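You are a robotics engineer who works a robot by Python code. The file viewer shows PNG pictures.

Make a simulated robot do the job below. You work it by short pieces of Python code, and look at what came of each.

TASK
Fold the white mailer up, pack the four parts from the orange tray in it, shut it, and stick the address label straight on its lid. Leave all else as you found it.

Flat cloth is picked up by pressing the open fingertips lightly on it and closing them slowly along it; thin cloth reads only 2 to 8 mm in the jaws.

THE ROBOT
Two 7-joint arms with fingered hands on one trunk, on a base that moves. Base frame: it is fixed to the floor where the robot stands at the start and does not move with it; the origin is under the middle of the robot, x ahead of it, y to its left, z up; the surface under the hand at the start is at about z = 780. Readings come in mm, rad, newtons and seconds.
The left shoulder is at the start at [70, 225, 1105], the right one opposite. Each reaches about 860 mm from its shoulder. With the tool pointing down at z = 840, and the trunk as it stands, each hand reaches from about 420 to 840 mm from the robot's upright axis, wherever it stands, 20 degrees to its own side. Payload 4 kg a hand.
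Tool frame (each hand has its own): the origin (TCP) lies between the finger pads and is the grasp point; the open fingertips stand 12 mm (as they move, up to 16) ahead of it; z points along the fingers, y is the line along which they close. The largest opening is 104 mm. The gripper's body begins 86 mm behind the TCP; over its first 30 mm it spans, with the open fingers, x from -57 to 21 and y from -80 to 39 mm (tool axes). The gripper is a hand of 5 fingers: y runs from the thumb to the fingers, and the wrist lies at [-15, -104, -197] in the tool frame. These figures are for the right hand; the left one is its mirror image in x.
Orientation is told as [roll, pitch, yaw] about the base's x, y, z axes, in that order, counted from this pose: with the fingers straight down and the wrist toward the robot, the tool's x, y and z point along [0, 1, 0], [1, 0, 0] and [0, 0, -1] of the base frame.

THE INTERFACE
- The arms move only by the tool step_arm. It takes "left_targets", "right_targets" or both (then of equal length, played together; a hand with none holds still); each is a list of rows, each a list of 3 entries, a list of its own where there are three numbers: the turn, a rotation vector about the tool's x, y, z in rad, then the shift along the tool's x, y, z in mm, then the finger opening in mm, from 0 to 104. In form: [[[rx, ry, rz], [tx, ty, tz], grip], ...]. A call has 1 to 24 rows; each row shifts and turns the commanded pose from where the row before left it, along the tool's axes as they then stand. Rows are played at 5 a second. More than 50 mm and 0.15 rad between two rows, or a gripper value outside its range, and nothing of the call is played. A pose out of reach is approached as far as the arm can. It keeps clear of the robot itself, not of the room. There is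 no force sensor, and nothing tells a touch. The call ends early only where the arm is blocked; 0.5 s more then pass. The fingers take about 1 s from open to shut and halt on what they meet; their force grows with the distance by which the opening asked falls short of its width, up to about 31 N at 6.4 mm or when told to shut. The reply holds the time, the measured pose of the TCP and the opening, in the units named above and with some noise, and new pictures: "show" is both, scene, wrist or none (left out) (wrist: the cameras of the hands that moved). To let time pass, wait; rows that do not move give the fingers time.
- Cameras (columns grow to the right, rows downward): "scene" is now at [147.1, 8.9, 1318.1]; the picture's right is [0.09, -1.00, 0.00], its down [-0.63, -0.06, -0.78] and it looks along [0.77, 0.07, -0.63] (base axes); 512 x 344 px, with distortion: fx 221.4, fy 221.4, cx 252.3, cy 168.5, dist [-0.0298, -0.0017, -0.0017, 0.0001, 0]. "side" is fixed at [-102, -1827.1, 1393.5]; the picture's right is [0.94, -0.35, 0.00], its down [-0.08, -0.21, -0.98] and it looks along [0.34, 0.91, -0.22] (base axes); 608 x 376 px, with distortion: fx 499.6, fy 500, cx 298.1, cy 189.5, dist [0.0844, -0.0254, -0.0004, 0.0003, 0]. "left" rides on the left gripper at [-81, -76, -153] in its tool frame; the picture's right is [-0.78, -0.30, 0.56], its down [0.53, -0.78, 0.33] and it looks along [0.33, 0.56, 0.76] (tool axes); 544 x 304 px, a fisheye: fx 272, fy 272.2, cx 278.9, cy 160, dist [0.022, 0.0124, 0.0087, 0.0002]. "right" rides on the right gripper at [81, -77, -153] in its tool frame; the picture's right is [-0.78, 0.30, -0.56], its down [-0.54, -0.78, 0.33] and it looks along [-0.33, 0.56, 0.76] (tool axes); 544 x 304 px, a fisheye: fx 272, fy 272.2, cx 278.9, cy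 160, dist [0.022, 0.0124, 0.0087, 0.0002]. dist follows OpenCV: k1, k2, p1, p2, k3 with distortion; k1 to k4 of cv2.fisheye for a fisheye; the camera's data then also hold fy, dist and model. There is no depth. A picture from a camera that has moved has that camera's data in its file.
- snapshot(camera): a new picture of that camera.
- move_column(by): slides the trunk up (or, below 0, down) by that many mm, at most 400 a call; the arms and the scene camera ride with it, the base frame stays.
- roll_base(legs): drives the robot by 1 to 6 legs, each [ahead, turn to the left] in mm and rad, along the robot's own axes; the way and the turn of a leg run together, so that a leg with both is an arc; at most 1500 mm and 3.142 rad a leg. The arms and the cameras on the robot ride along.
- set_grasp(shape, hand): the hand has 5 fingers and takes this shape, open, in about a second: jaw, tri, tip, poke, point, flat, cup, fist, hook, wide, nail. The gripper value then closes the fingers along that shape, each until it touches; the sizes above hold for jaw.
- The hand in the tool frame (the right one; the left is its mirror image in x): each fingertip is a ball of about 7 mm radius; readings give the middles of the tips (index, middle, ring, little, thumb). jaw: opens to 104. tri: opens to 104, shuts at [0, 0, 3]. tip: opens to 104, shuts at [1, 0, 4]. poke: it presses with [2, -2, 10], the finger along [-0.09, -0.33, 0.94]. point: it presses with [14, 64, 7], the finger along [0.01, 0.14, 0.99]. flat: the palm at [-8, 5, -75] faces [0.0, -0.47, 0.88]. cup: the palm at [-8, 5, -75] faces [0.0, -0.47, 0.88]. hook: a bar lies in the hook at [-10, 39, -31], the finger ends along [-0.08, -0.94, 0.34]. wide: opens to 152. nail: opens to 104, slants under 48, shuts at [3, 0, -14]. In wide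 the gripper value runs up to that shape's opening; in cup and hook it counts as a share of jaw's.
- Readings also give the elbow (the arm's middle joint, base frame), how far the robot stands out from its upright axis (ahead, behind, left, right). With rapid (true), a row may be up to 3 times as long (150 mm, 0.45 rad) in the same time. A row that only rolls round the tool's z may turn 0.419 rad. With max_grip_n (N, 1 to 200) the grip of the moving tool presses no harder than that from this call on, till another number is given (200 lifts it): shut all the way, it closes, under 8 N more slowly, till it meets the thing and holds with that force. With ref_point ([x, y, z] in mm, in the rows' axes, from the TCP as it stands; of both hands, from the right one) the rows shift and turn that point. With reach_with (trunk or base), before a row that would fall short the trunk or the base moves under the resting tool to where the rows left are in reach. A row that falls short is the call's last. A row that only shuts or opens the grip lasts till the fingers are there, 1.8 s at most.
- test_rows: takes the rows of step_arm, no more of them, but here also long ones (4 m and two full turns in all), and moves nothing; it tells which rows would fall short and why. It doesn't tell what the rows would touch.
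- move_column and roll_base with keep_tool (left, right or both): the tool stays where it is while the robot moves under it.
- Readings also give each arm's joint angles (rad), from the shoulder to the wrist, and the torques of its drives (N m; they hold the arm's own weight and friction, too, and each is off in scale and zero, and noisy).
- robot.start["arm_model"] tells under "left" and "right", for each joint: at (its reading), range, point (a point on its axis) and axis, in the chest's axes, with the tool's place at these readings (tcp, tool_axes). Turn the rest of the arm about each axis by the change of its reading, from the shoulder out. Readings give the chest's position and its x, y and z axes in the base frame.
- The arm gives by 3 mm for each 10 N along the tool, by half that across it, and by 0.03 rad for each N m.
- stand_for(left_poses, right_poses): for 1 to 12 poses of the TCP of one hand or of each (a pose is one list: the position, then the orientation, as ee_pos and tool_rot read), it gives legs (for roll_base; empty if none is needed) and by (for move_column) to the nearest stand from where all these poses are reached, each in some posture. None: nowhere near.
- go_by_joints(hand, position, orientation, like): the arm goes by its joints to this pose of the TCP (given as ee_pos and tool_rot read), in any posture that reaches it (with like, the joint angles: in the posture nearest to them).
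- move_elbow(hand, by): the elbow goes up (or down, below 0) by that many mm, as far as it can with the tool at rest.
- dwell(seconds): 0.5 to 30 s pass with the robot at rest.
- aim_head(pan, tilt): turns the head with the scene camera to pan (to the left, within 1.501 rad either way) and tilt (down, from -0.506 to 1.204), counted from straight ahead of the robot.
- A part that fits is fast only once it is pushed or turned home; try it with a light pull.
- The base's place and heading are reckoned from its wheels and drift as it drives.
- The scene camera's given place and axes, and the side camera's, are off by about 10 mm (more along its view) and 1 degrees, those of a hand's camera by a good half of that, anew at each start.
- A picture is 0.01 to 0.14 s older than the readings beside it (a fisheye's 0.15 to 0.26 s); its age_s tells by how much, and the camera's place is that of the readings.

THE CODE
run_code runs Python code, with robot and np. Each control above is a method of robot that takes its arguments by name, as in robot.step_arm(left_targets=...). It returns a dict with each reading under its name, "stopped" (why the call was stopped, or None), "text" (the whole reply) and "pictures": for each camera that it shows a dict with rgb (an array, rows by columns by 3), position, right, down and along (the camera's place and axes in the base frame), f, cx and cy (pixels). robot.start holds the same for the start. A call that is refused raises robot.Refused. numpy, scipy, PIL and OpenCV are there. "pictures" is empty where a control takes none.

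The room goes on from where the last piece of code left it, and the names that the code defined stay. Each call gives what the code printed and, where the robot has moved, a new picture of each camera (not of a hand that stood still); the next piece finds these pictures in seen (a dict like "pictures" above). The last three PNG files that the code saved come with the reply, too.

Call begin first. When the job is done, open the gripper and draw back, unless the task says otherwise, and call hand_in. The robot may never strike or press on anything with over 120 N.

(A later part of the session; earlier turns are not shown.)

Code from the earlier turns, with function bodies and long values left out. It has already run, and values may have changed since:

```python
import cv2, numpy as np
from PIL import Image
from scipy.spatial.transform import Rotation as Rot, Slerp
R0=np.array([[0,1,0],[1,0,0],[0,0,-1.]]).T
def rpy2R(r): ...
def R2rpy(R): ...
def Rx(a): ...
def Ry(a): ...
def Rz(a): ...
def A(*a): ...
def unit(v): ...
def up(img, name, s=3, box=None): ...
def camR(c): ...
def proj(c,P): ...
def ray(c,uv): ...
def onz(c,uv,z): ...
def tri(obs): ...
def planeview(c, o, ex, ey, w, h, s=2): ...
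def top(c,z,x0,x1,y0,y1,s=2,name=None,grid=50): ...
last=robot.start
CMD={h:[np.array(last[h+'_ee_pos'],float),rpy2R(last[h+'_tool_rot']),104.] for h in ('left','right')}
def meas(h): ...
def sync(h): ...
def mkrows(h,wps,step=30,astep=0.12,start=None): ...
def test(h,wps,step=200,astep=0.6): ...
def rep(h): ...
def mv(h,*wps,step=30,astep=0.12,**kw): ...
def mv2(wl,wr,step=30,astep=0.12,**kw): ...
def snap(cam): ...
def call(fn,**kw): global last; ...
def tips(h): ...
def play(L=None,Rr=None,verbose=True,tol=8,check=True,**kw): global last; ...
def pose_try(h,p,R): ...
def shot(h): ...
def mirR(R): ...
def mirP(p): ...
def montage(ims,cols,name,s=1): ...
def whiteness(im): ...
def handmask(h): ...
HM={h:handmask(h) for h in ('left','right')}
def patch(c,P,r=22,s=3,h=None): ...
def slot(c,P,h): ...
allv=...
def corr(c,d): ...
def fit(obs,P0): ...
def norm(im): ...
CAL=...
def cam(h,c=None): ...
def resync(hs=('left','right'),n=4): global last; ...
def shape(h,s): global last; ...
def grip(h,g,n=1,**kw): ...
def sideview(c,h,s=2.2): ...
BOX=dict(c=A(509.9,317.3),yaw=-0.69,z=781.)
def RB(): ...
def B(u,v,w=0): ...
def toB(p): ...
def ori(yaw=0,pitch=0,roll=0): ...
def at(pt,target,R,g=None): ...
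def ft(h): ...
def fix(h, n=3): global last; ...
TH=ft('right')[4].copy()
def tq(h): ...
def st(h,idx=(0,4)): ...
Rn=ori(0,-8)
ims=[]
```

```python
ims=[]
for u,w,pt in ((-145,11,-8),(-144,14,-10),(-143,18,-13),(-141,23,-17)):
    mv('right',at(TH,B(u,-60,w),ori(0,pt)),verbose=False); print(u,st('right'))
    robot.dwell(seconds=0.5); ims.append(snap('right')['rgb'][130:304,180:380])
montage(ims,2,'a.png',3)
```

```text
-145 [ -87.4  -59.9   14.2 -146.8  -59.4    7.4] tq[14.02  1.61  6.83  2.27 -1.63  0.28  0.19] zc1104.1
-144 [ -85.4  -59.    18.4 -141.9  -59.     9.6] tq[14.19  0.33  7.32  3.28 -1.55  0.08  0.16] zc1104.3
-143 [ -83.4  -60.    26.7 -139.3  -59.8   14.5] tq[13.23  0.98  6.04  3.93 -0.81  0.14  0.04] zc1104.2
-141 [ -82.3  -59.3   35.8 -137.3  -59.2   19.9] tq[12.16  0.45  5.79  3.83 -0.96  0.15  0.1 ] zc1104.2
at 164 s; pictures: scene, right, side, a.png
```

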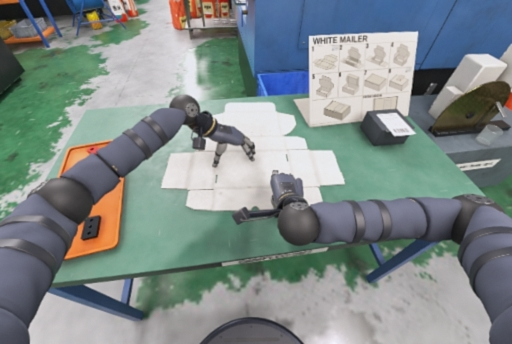

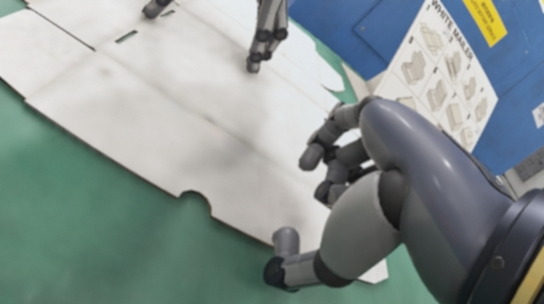

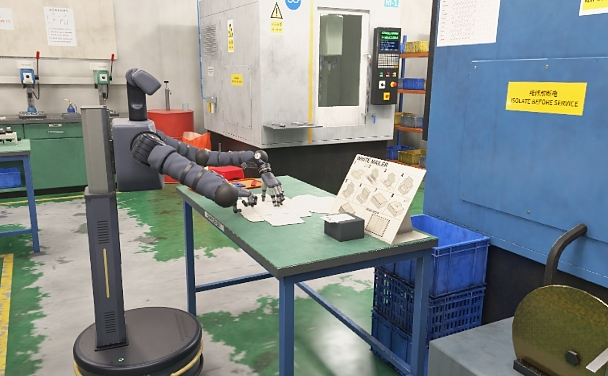

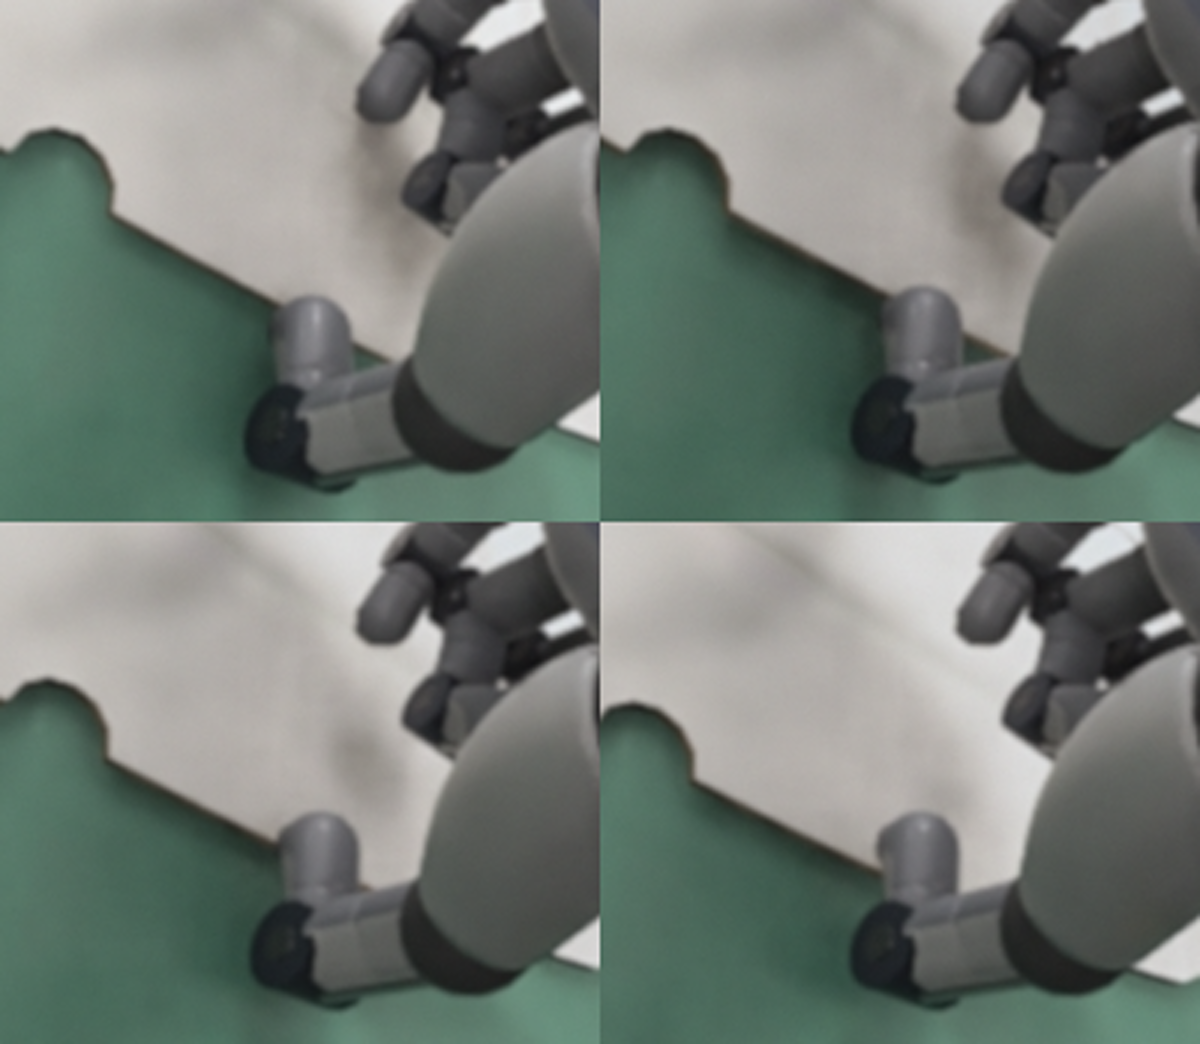

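```python
BOX0=dict(BOX)
def mosaic(u0,u1,v0,v1,s):
    acc=0;ws=0
    uu,vv=np.meshgrid(u1-(np.arange(int((u1-u0)*s))+.5)/s,v1-(np.arange(int((v1-v0)*s))+.5)/s,indexing='ij')
    Pw=B(0,0,2)+uu.reshape(-1,1)*RB()[:,0]+vv.reshape(-1,1)*RB()[:,1]
    for h,c in allv[:-2]:
        c=corr(c,CAL[h]); uv=proj(c,Pw).astype(np.float32); d=c['position']-Pw; n=np.linalg.norm(d,axis=1)
        w=((d[:,2]/n)/n*250)**6
        ok=(uv[:,0]>2)&(uv[:,0]<541)&(uv[:,1]>2)&(uv[:,1]<301)
        m=cv2.remap((1-HM[h]).astype(np.float32),uv[:,0].reshape(uu.shape),uv[:,1].reshape(uu.shape),cv2.INTER_LINEAR)
        w=(w*ok).reshape(uu.shape)*m
        im=cv2.remap(c['rgb'],uv[:,0].reshape(uu.shape),uv[:,1].reshape(uu.shape),cv2.INTER_CUBIC).astype(np.float32)
        acc=acc+im*w[...,None]; ws=ws+w
    im=np.clip(acc/(ws[...,None]+1e-12),0,255); im=(255*(im/255)**2.2).astype(np.uint8).copy()
    for u in range(int(np.ceil(u0/20))*20,u1+1,20):
        cv2.putText(im,str(u),(2,int((u1-u)*s)+4),0,.45,(255,255,0),1)
        for v in range(int(np.ceil(v0/20))*20,v1+1,20): cv2.drawMarker(im,(int((v1-v)*s),int((u1-u)*s)),(255,0,0),cv2.MARKER_CROSS,5,1)
    for v in range(int(np.ceil(v0/20))*20,v1+1,20): cv2.putText(im,str(v),(int((v1-v)*s)-14,12),0,.45,(255,0,255),1)
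    return im
Image.fromarray(mosaic(-160,170,-290,10,4)).save('a.png')
Image.fromarray(mosaic(130,380,-200,200,3.5)).save('b.png')
```

```text
at 164 s; pictures: a.png, b.png
```

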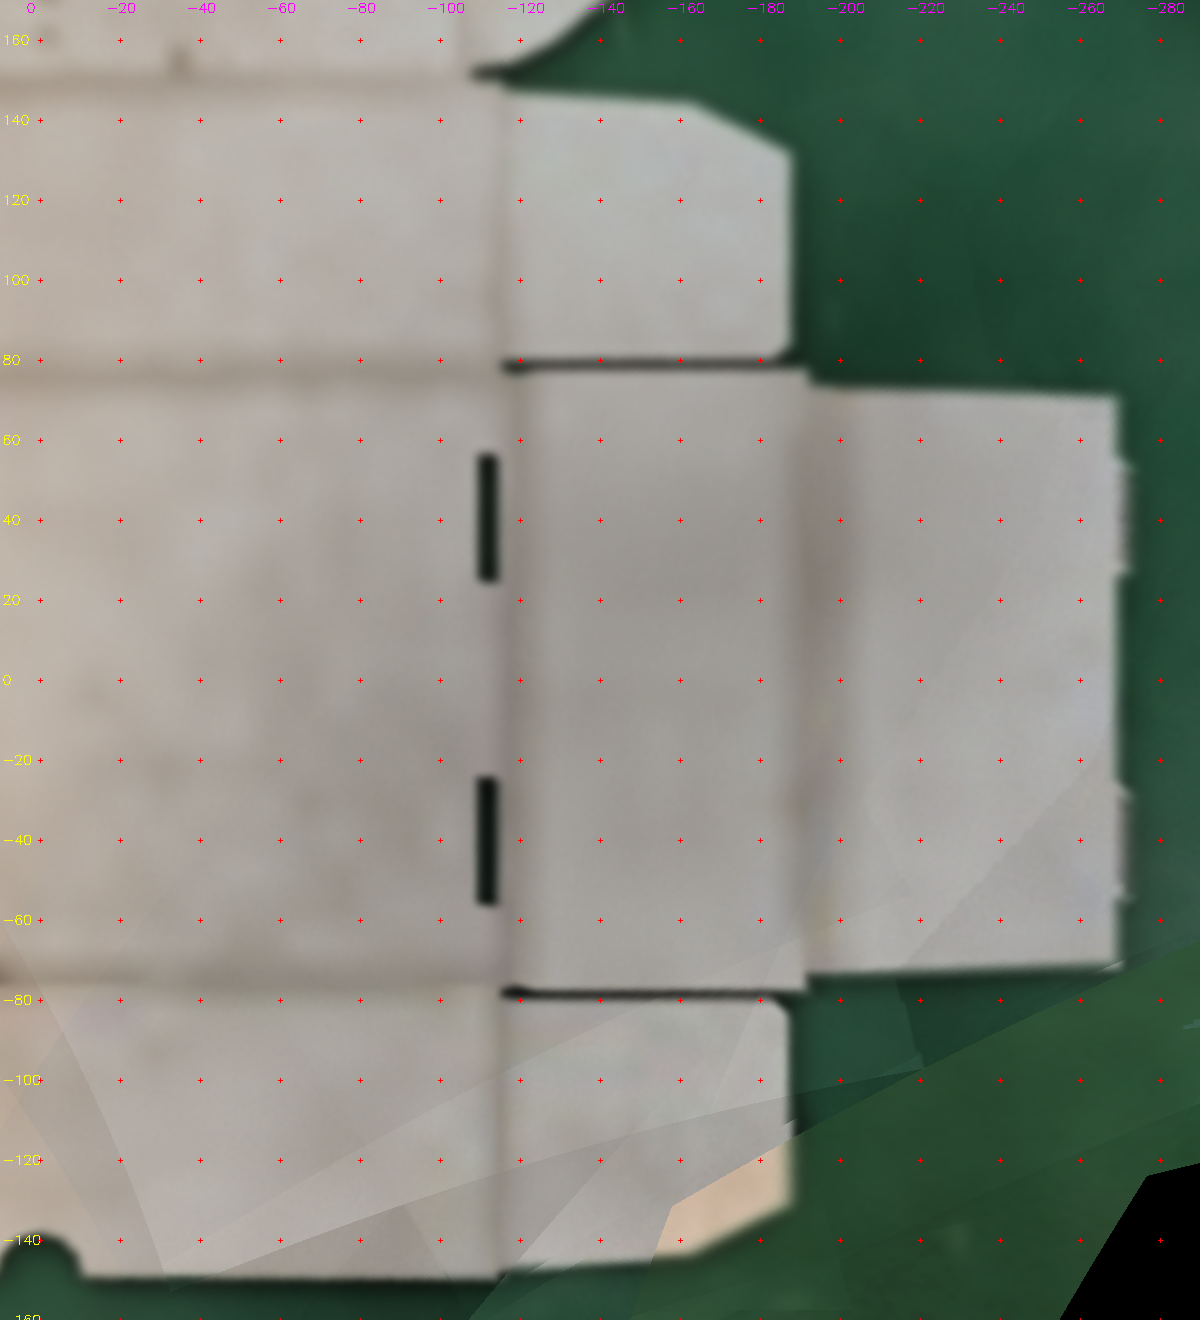

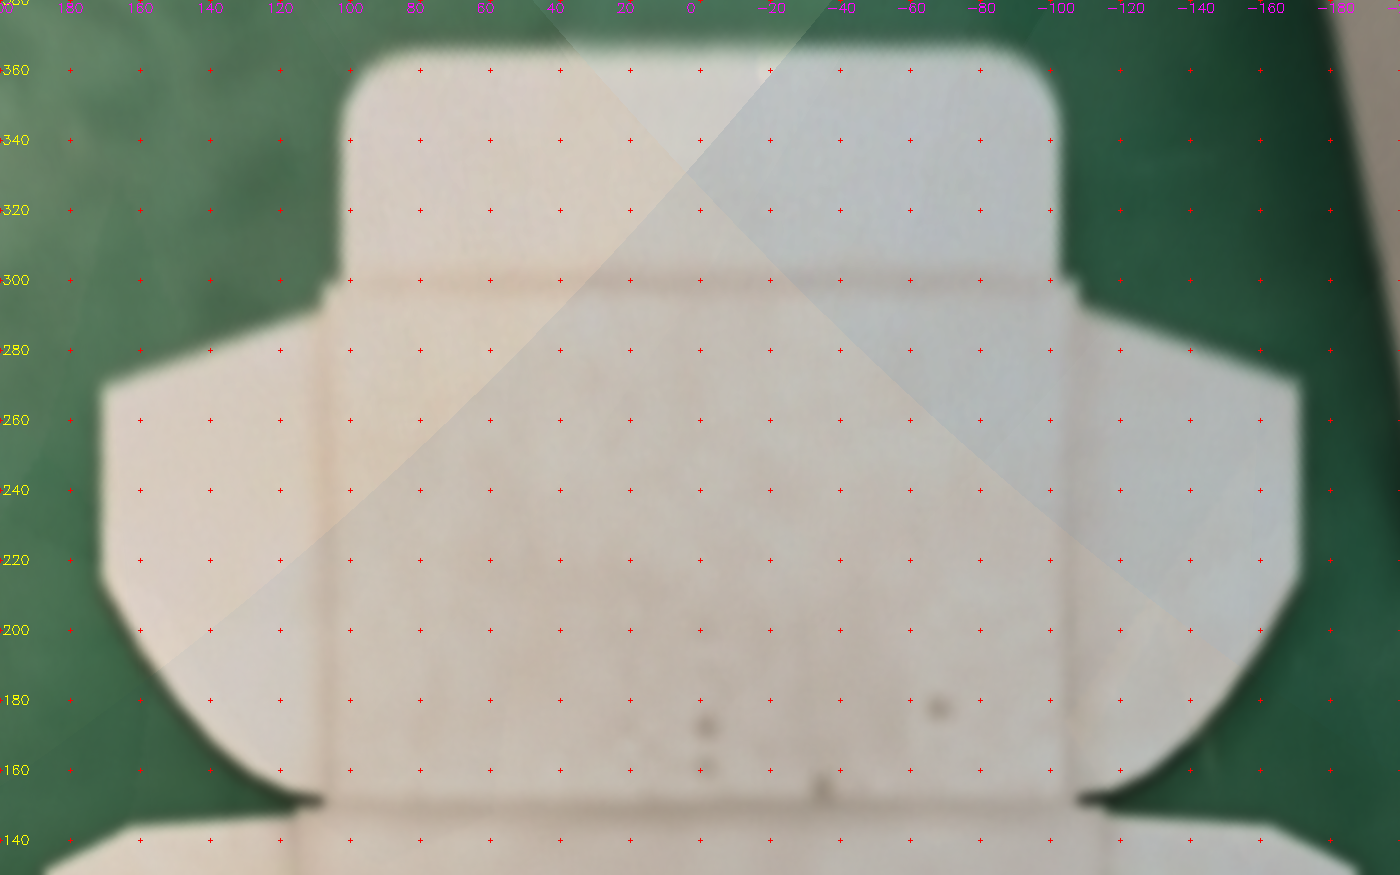

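```python
lib4=r'''
from scipy.optimize import least_squares
from scipy.ndimage import map_coordinates
def _m(poly): return [(u,-v) for u,v in poly]
def _f(poly): return [(-u,v) for u,v in poly]
_ear=[(80,115.5),(80,183),(84,187.5),(132,187.5),(144,163),(147.5,115.5)]
_dust=[(152.5,107.5),(153.5,117),(159,128),(170,141),(188,155),(214,171.5),(270,171.5),(292.5,107.5)]
_out=[(-78,118.5),(-78,192),(78,192),(78,118.5)]
_rim=[(-73.5,192),(-73.5,198.5),(73.5,198.5),(73.5,192)]
_inn=[(-73.5,198.5),(-71,269),(-55,269),(-54,272.5),(-27,272.5),(-26,269),(26,269),(27,272.5),(54,272.5),(55,269),(71,269),(73.5,198.5)]
PAN={ # name:(parent, hinge point, outward dir, polygon)
'base':(None,None,None,[(-76.5,-118.5),(-76.5,118.5),(76.5,118.5),(76.5,-118.5)]),
'F':('base',(-76.5,0),(-1,0),[(-76.5,115.5),(-149.5,115.5),(-149.5,10.5),(-142,7.5),(-139,0),(-142,-7.5),(-149.5,-10.5),(-149.5,-115.5),(-76.5,-115.5)]),
'K':('base',(76.5,0),(1,0),[(76.5,115.5),(150.5,115.5),(150.5,-115.5),(76.5,-115.5)]),
'FL':('F',(0,115.5),(0,1),_f(_ear)),'FR':('F',(0,-115.5),(0,-1),_m(_f(_ear))),
'KL':('K',(0,115.5),(0,1),_ear),'KR':('K',(0,-115.5),(0,-1),_m(_ear)),
'lid':('K',(150.5,0),(1,0),[(150.5,107.5),(299.5,107.5),(299.5,-107.5),(150.5,-107.5)]),
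'DL':('lid',(0,107.5),(0,1),_dust),'DR':('lid',(0,-107.5),(0,-1),_m(_dust)),
'T':('lid',(299.5,0),(1,0),[(299.5,103),(346,103),(360,97),(366.5,83),(366.5,-83),(360,-97),(346,-103),(299.5,-103)]),
'OL':('base',(0,118.5),(0,1),_out),'OR':('base',(0,-118.5),(0,-1),_m(_out)),
'rL':('OL',(0,192),(0,1),_rim),'rR':('OR',(0,-192),(0,-1),_m(_rim)),
'IL':('rL',(0,198.5),(0,1),_inn),'IR':('rR',(0,-198.5),(0,-1),_m(_inn))}
ANG={k:0. for k in ('F','K','FL','FR','KL','KR','lid','DL','DR','T','OL','OR','IL','IR')}
def state(): return dict(x=BOX['c'][0],y=BOX['c'][1],yaw=BOX['yaw'],dz=0.,rx=0.,ry=0.,**ANG)
def setstate(s):
    BOX['c']=A(s['x'],s['y']); BOX['yaw']=s['yaw']
    for k in ANG: ANG[k]=s[k]
def frames(s=None,**kw):
    s=dict(s or state()); s.update(kw)
    T={'base':(Rz(s['yaw'])@Ry(s['ry'])@Rx(s['rx']),A(s['x'],s['y'],BOX['z']+1+s['dz']))}
    for k,(par,hp,d,poly) in PAN.items():
        if par is None: continue
        a=s['I'+k[1]]/2 if k in('rL','rR','IL','IR') else s[k]
        ax=np.cross(A(*d,0),A(0,0,1)); Rk=Rot.from_rotvec(ax*np.radians(a)).as_matrix(); h=A(*hp,0)
        Rp,tp=T[par]; T[k]=(Rp@Rk,tp+Rp@(h-Rk@h))
    return T
def PP(k,u,v,w=0,s=None,**kw):
    R,t=frames(s,**kw)[k]; return t+R@A(u,v,w)
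def polys(s=None,w=0.5,**kw):
    T=frames(s,**kw); return {k:np.array([[u,v,w] for u,v in PAN[k][3]])@T[k][0].T+T[k][1] for k in PAN}
SLOTS=[[(a*24.5,b*109.5),(a*56.5,b*109.5),(a*56.5,b*114.5),(a*24.5,b*114.5)] for a in (1,-1) for b in (1,-1)]
def dens(P,closed=True,d=8):
    out=[]; n=len(P)
    for i in range(n if closed else n-1):
        a,b=P[i],P[(i+1)%n]; m=max(1,int(np.linalg.norm(b-a)/d)); out+= [a+(b-a)*j/m for j in range(m)]
    out.append(P[0] if closed else P[-1]); return np.array(out)
COL={'base':(255,0,0),'F':(0,0,255),'K':(0,0,255),'lid':(255,0,255),'T':(0,160,255),'OL':(255,120,0),'OR':(255,120,0),'IL':(200,200,0),'IR':(200,200,0)}
def overlay(c,name=None,sc=3,box=None,s=None,only=None,pts=None,**kw):
    img=c['rgb']; box=box or (0,0,img.shape[1],img.shape[0])
    im=cv2.resize(np.ascontiguousarray(img[box[1]:box[3],box[0]:box[2]]),None,fx=sc,fy=sc,interpolation=cv2.INTER_CUBIC)
    def dr(P,col):
        Q=dens(P); ok=((Q-c['position'])@c['along'])>5
        uv=((proj(c,Q)+.5-A(*box[:2]))*sc-.5)
        for i in range(len(uv)-1):
            if ok[i] and ok[i+1] and np.abs(uv[i:i+2]).max()<5000: cv2.line(im,tuple((uv[i]*8).astype(int)),tuple((uv[i+1]*8).astype(int)),col,1,cv2.LINE_AA,3)
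    for k,P in polys(s,**kw).items():
        if only is None or k in only: dr(P,COL.get(k,(0,200,0)))
    R,t=frames(s,**kw)['base']
    for sl in SLOTS: dr(np.array([[u,v,.5] for u,v in sl])@R.T+t,(255,0,0))
    if pts is not None:
        for q in (proj(c,pts)+.5-A(*box[:2]))*sc: cv2.circle(im,(int(q[0]),int(q[1])),4,(0,255,255),1)
    if name: Image.fromarray(im).save(name)
    return im
def fitpts(items,free,s=None,apply=True):
    # items: (cam, panel, (u,v), pixel)
    s=dict(s or state())
    def res(x):
        T=frames(s,**dict(zip(free,x)))
        r=[proj(c,T[k][1]+T[k][0]@A(q[0],q[1],.5))[0]-px for c,k,q,px in items]
        return np.concatenate([np.ravel(r),(x-x0)*0.01])
    x0=np.array([s[k] for k in free]); o_=least_squares(res,x0)
    s.update(zip(free,o_.x)); print({k:round(float(s[k]),1) for k in free},'res',np.round(np.linalg.norm(o_.fun[:-len(free)].reshape(-1,2),axis=1),1))
    if apply: setstate(s)
    return s
def slotobs(c,h=None,r=22):
    out=[]
    for a in (1,-1):
        for b in (1,-1):
            P=B(a*40.5,b*112,1.5); im,ok=patch(c,P,r+6,3,None)
            if not ok: continue
            im=im.astype(np.float32); g=im[...,0]; bg=np.percentile(g,70); gr=(im[...,1]-im[...,0])
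            w=np.clip(bg*0.8-g,0,None)*(gr>np.median(gr)+3)
            n,lab,st_,ce=cv2.connectedComponentsWithStats((w>0).astype(np.uint8))
            if n<2: continue
            k=1+np.argmax(st_[1:,4]); w=w*(lab==k); v,u=np.mgrid[:g.shape[0],:g.shape[1]]
            X=np.stack([u[w>0],v[w>0]],1)/3.; ev=np.linalg.eigvalsh(np.cov(X.T)) if len(X)>20 else [9,0]
            if not(7.8<np.sqrt(ev[1])<10.5 and np.sqrt(max(ev[0],0))<2.5): continue
            uc=((u+.5)*w).sum()/w.sum()/3; vc=((v+.5)*w).sum()/w.sum()/3
            out.append((c,'base',(a*40.5,b*112),proj(c,[P[0]+r+6-vc,P[1]+r+6-uc,P[2]])[0]))
    return out
'''
open('lib4.py','w').write(lib4); exec(lib4)
def cams(*hs):
    robot.dwell(seconds=0.5); return [cam(h) for h in hs]
cl,cr,cs=cams('left','right','scene')
BOX['yaw']=3; BOX['c']=A(520,316)
it=slotobs(cl)+slotobs(cr)+slotobs(cs); print(len(it))
fitpts(it,['x','y','yaw'])
overlay(cl,'a.png'); overlay(cr,'b.png');
```

```text
2
{'x': 521.0, 'y': 316.4, 'yaw': 0.7} res [0.1 0.7]
at 164 s; pictures: scene, side, a.png, b.png
```

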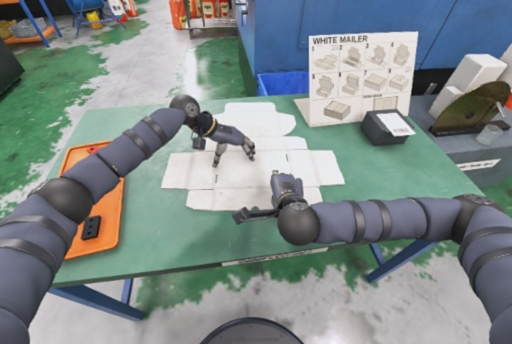

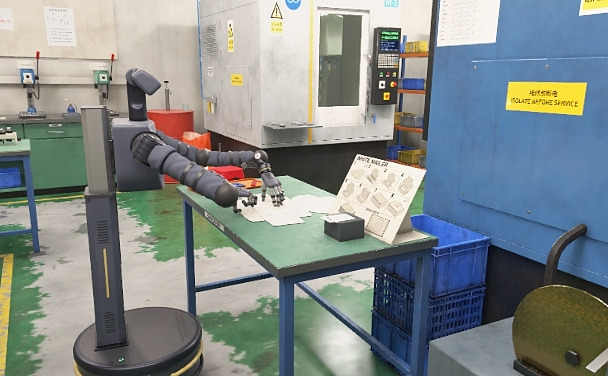

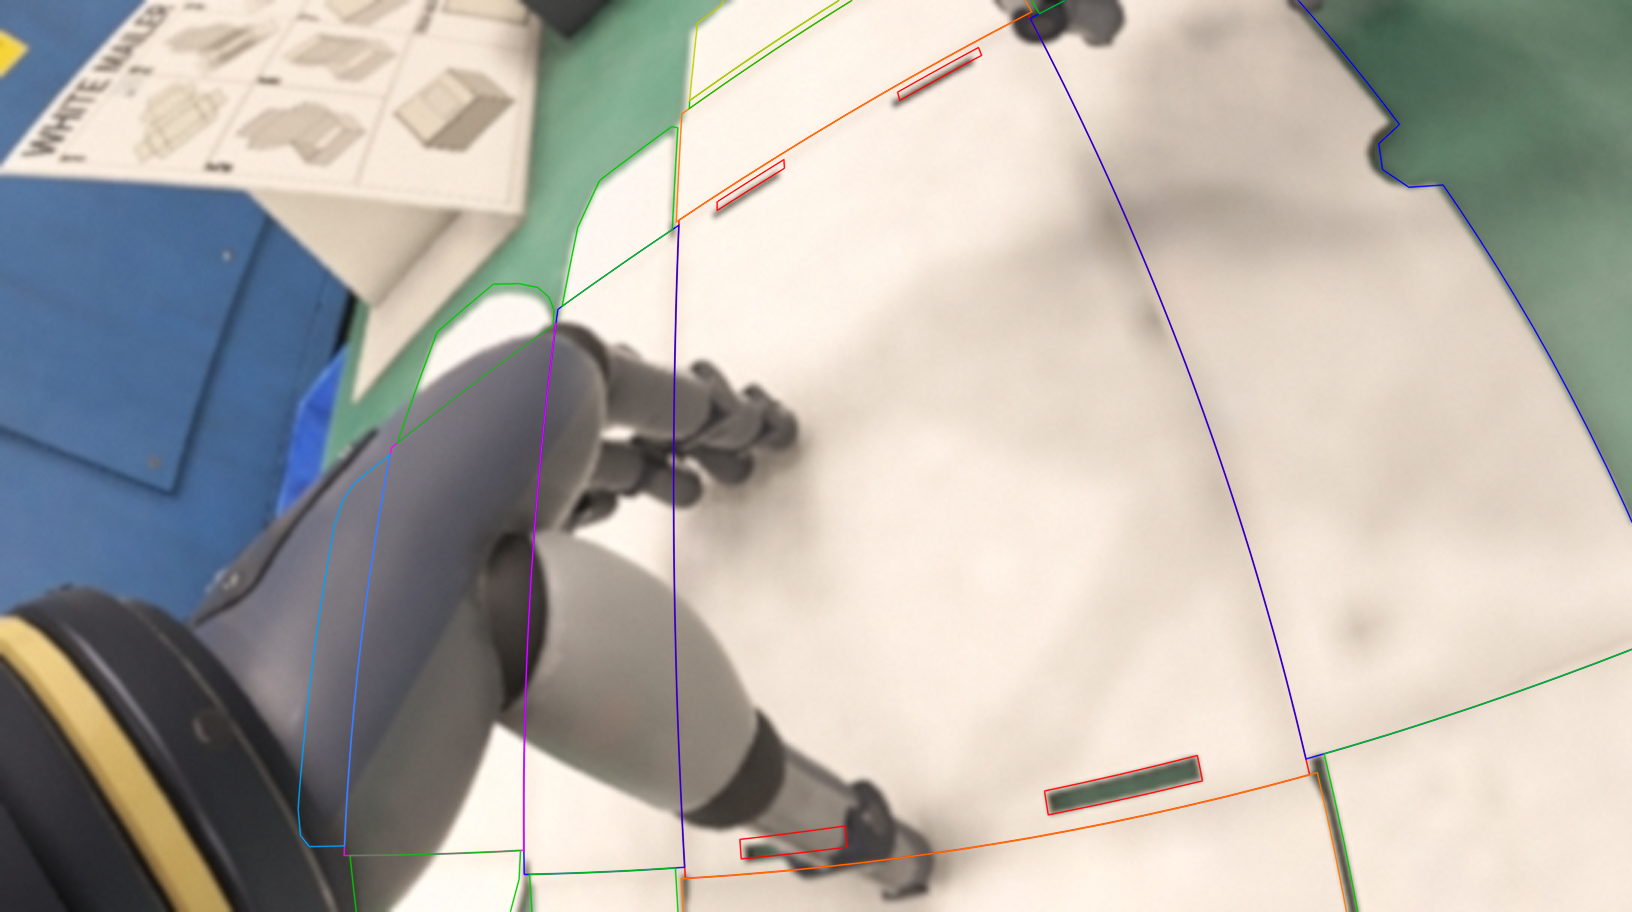

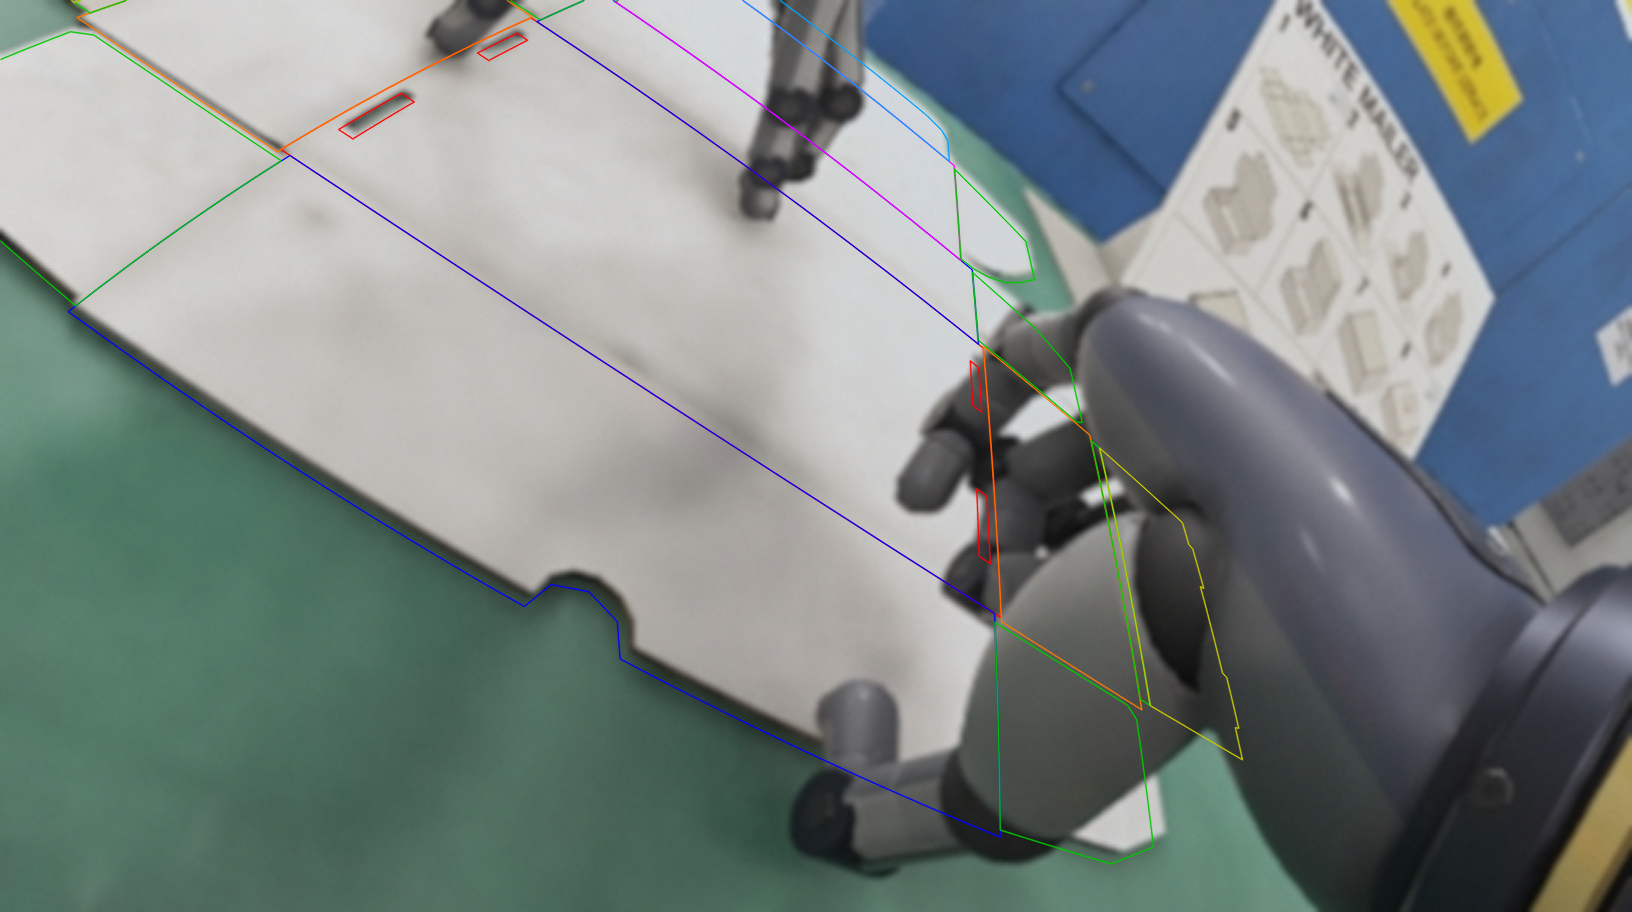

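```python
def q(x,y,sc=3,box=(0,0)): return A((x+.5)/sc-.5+box[0],(y+.5)/sc-.5+box[1])
it=[(cl,'base',(40.5,-112),q(750,188)),(cl,'base',(-40.5,-112),q(937,77)),(cl,'base',(-40.5,112),q(1122,786)),(cr,'base',(-40.5,112),q(380,113)),
 (cr,'F',(-149.5,10.5),q(533,591)),(cr,'F',(-149.5,-10.5),q(635,649)),(cl,'F',(-149.5,10.5),q(1437,189)),(cr,'F',(-149.5,115.5),q(72,303)),(cr,'FR',(-132,-187.5),q(1165,833))]
fitpts(it,['x','y','yaw','F']);
print(toB(tips('right')),toB(tips('left')))
```

```text
{'x': 522.4, 'y': 317.0, 'yaw': 1.1, 'F': 2.0} res [1.7 1.3 1.5 0.6 1.6 1.7 3.7 0.7 2.7]
[[ -96.624  -56.136   35.773]
 [-137.181  -64.94    56.609]
 [-143.617  -80.559   64.147]
 [-146.692  -92.581   69.349]
 [-151.55   -54.304   19.879]] [[ 28.725   1.565   9.132]
 [ 45.519   4.847   9.545]
 [ 62.592   7.734  13.367]
 [ 75.996  13.988  32.111]
 [  7.666 117.249   9.409]]
at 164 s; pictures: none, as the robot has not moved
```

```python
import re, ast
def testtips(h,rows):
    r=robot.test_rows(**{h+'_targets':rows}); t=r['text']
    m=re.search(h+r' fingertips at the last pose.*?: (\[\[.*?\]\])',t); return np.array(ast.literal_eval(m.group(1))),r
for h in ('left','right'):
    T0,r=testtips(h,[[[0,0,0],[0,0,0],CMD[h][2]]])
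    print(h,r.keys()); print(T0); print('meas',tips(h)); print('cmd',CMD[h][0]+ft(h)@CMD[h][1].T)
    T1,r=testtips(h,[[[0,0,0],[0,0,-2000],CMD[h][2]]]); print(r['text']); print((T0-T1).mean(0)/2000,CMD[h][1][:,2],meas(h)[1][:,2])
```

```text
left dict_keys(['stopped', 'text', 'every row is in reach', 'left fingertips at the last pose, as now bent (base frame)', 'pictures'])
[[550. 321. 786.]
 [566. 324. 785.]
 [583. 328. 789.]
 [597. 334. 808.]
 [527. 437. 787.]]
meas [[551.107 319.075 790.132]
 [567.835 322.679 790.545]
 [584.85  325.894 794.367]
 [598.131 332.404 813.111]
 [527.828 434.333 790.409]]
cmd [[549.021 319.323 785.5  ]
 [565.763 322.871 785.8  ]
 [582.823 325.985 789.5  ]
 [596.303 332.21  808.2  ]
 [526.108 434.638 787.5  ]]
Traceback (most recent call last):
  File "code22", line 9, in <module>
    T1,r=testtips(h,[[[0,0,0],[0,0,-2000],CMD[h][2]]]); print(r['text']); print((T0-T1).mean(0)/2000,CMD[h][1][:,2],meas(h)[1][:,2])
         ~~~~~~~~^^^^^^^^^^^^^^^^^^^^^^^^^^^^^^^^^^^^^
  File "code22", line 4, in testtips
    r=robot.test_rows(**{h+'_targets':rows}); t=r['text']
Refused: -2000 is not a number from -1500 to 1500
at 164 s; pictures: scene, side
```

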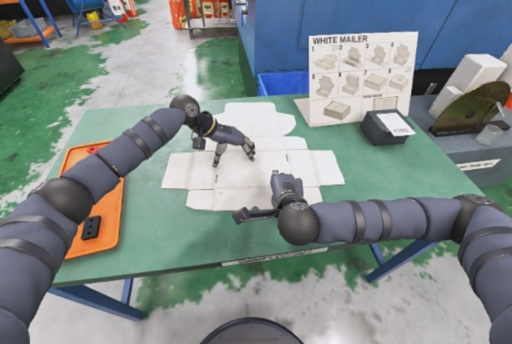

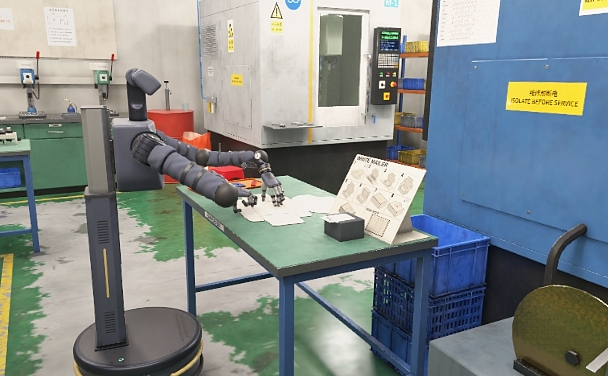

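```python
def sync(h,verbose=False):
    g=CMD[h][2]; f=lambda d: testtips(h,[[[0,0,0],list(map(float,d)),g]])[0].mean(0)
    T0=f((0,0,0)); Ty=f((0,-1000,0)); Tz=f((0,0,-1000)); Tx=f((1000,0,0))
    Rm=np.array([Tx-T0,T0-Ty,T0-Tz]).T/1000; U,_,Vt=np.linalg.svd(Rm); Rm=U@Vt
    p=T0-Rm@ft(h).mean(0)
    if verbose: print(h,'dp',p-CMD[h][0],'dR',np.degrees(Rot.from_matrix(Rm@CMD[h][1].T).as_rotvec()))
    CMD[h][0]=p; CMD[h][1]=Rm
last=robot.dwell(seconds=0.5)
import time; t0=time.time()
sync('left',1); sync('right',1); print(time.time()-t0)
sync('left',1); sync('right',1)
mv('right',at(TH,B(-185,-40,40),ori(0,-3)))
mv('left',(B(30,60,30),),(B(35,5,30),ori(-80)),(B(35,5,7),))
print(st('left',(0,1,4)))
cl,cr=cams('left','right')
it=slotobs(cl)+slotobs(cr); print(len(it)); fitpts(it,['x','y','yaw'])
overlay(cr,'b.png',2.5);
```

```text
left dp [0.604 1.914 0.082] dR [ 0.081  0.144 -0.035]
right dp [ 1.823  1.116 -2.96 ] dR [ 0.146 -0.18  -0.067]
11.283561944961548
left dp [0. 0. 0.] dR [0. 0. 0.]
right dp [0. 0. 0.] dR [0. 0. 0.]
r: p[369.6 271.5 806.1] err[ 0.1 -1.6 -0.8] aerr[-0.1  0.1 -0. ] g43.7
l: p[556.6 321.7 793.7] err[-0.7 -0.9  5.7] aerr[-0.7 -0.5  0.1] g103.8
[ 38.4 -54.    9.9  55.5 -53.2  10.3  24.1  62.7  10.4] tq[14.96 -0.08  3.48  2.47 -0.03 -0.06 -0.01] zc1103.4
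0
{'x': 522.4, 'y': 317.0, 'yaw': 1.1} res []
at 167 s; pictures: scene, right, left, side, b.png
```

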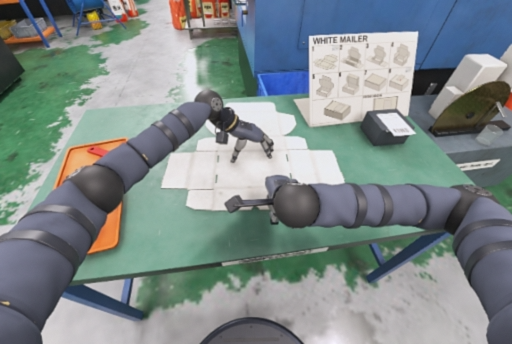

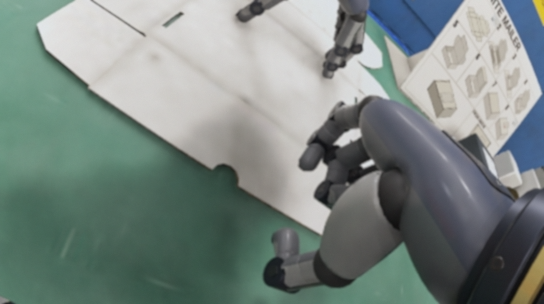

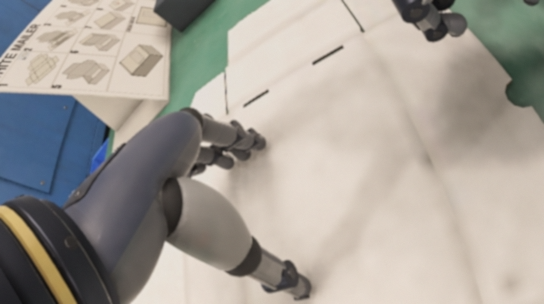

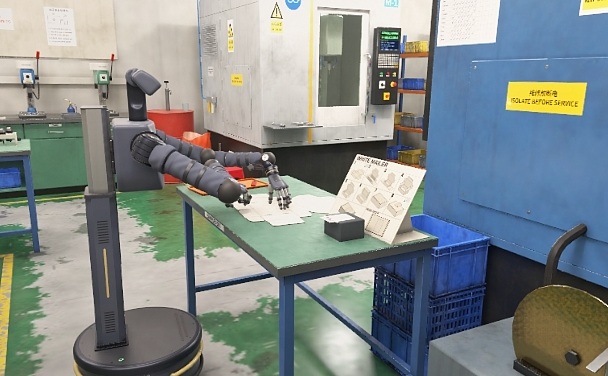

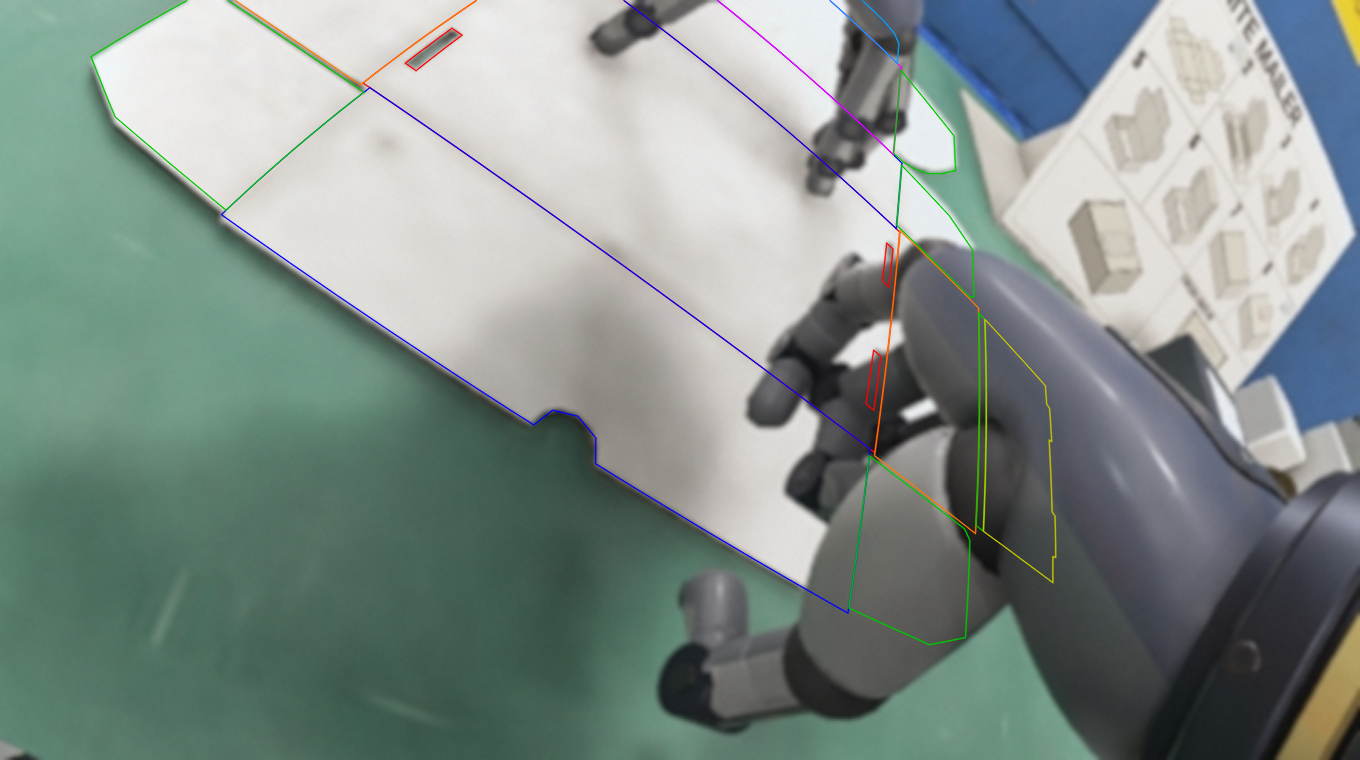

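```python
TH=ft('right')[4].copy(); print(TH)
Rn=ori(0,-3)
mv('right',at(TH,B(-166,-35,20),Rn),at(TH,B(-166,-35,5.5),Rn),step=10); print(st('right'))
ims=[]
for u in (-158,-154,-151):
    mv('right',at(TH,B(u,-35,5.5),Rn),verbose=False); print(u,st('right'))
    ims.append(cams('right')[0]['rgb'][130:304,180:380])
def hingearc(hu,r,th,off):  # front wall: point at radius r, offset off along its inner normal
    t=np.radians(th); return hu-r*np.cos(t)+off*np.sin(t), r*np.sin(t)+off*np.cos(t)
wp=[]
for th,r in ((4,74),(9,73),(15,72.5),(22,72),(30,72)):
    u,w=hingearc(-76.5,r,th,6.0); wp.append(at(TH,B(u,-35,w+0.5),ori(0,-3+th*0.8))+(1,))
mv('right',*wp); print(st('right'))
cl,cr=cams('left','right'); ims.append(cr['rgb'][130:304,180:380])
montage(ims,2,'a.png',3)
overlay(cr,'b.png',2.5,F=30);
```

```text
[  0.3 -29.8 -15. ]
r: p[387.8 279.6 775.6] err[0.1 0.5 2.5] aerr[ 0.  -0.3 -0.1] g43.8
[-107.7  -33.9   10.3 -165.9  -34.4    7.9] tq[10.63  0.58  4.51  3.54 -0.13  0.22  0.04] zc1103.4
-158 [-101.9  -35.3    8.  -159.5  -35.6    5.8] tq[12.35  0.32  5.44  2.81 -0.67  0.21  0.07] zc1103.2
-154 [ -96.3  -35.     9.  -155.7  -33.9    6.9] tq[12.16  1.69  5.42  2.04 -0.47 -0.04 -0.04] zc1103.3
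-151 [ -95.7  -33.4    9.9 -155.7  -32.6    7.2] tq[12.99  1.71  5.55  1.07 -0.79  0.06  0.02] zc1104.8
r: p[410.3 279.7 797.3] err[ 0.6  0.2 -0.7] aerr[-0.1 -0.1  0. ] g43.8
[ -80.8  -34.4   19.1 -135.2  -34.5   41.3] tq[15.4  -0.17  7.07  3.19 -0.26  0.17  0.02] zc1104.6
at 174 s; pictures: scene, right, side, a.png, b.png
```

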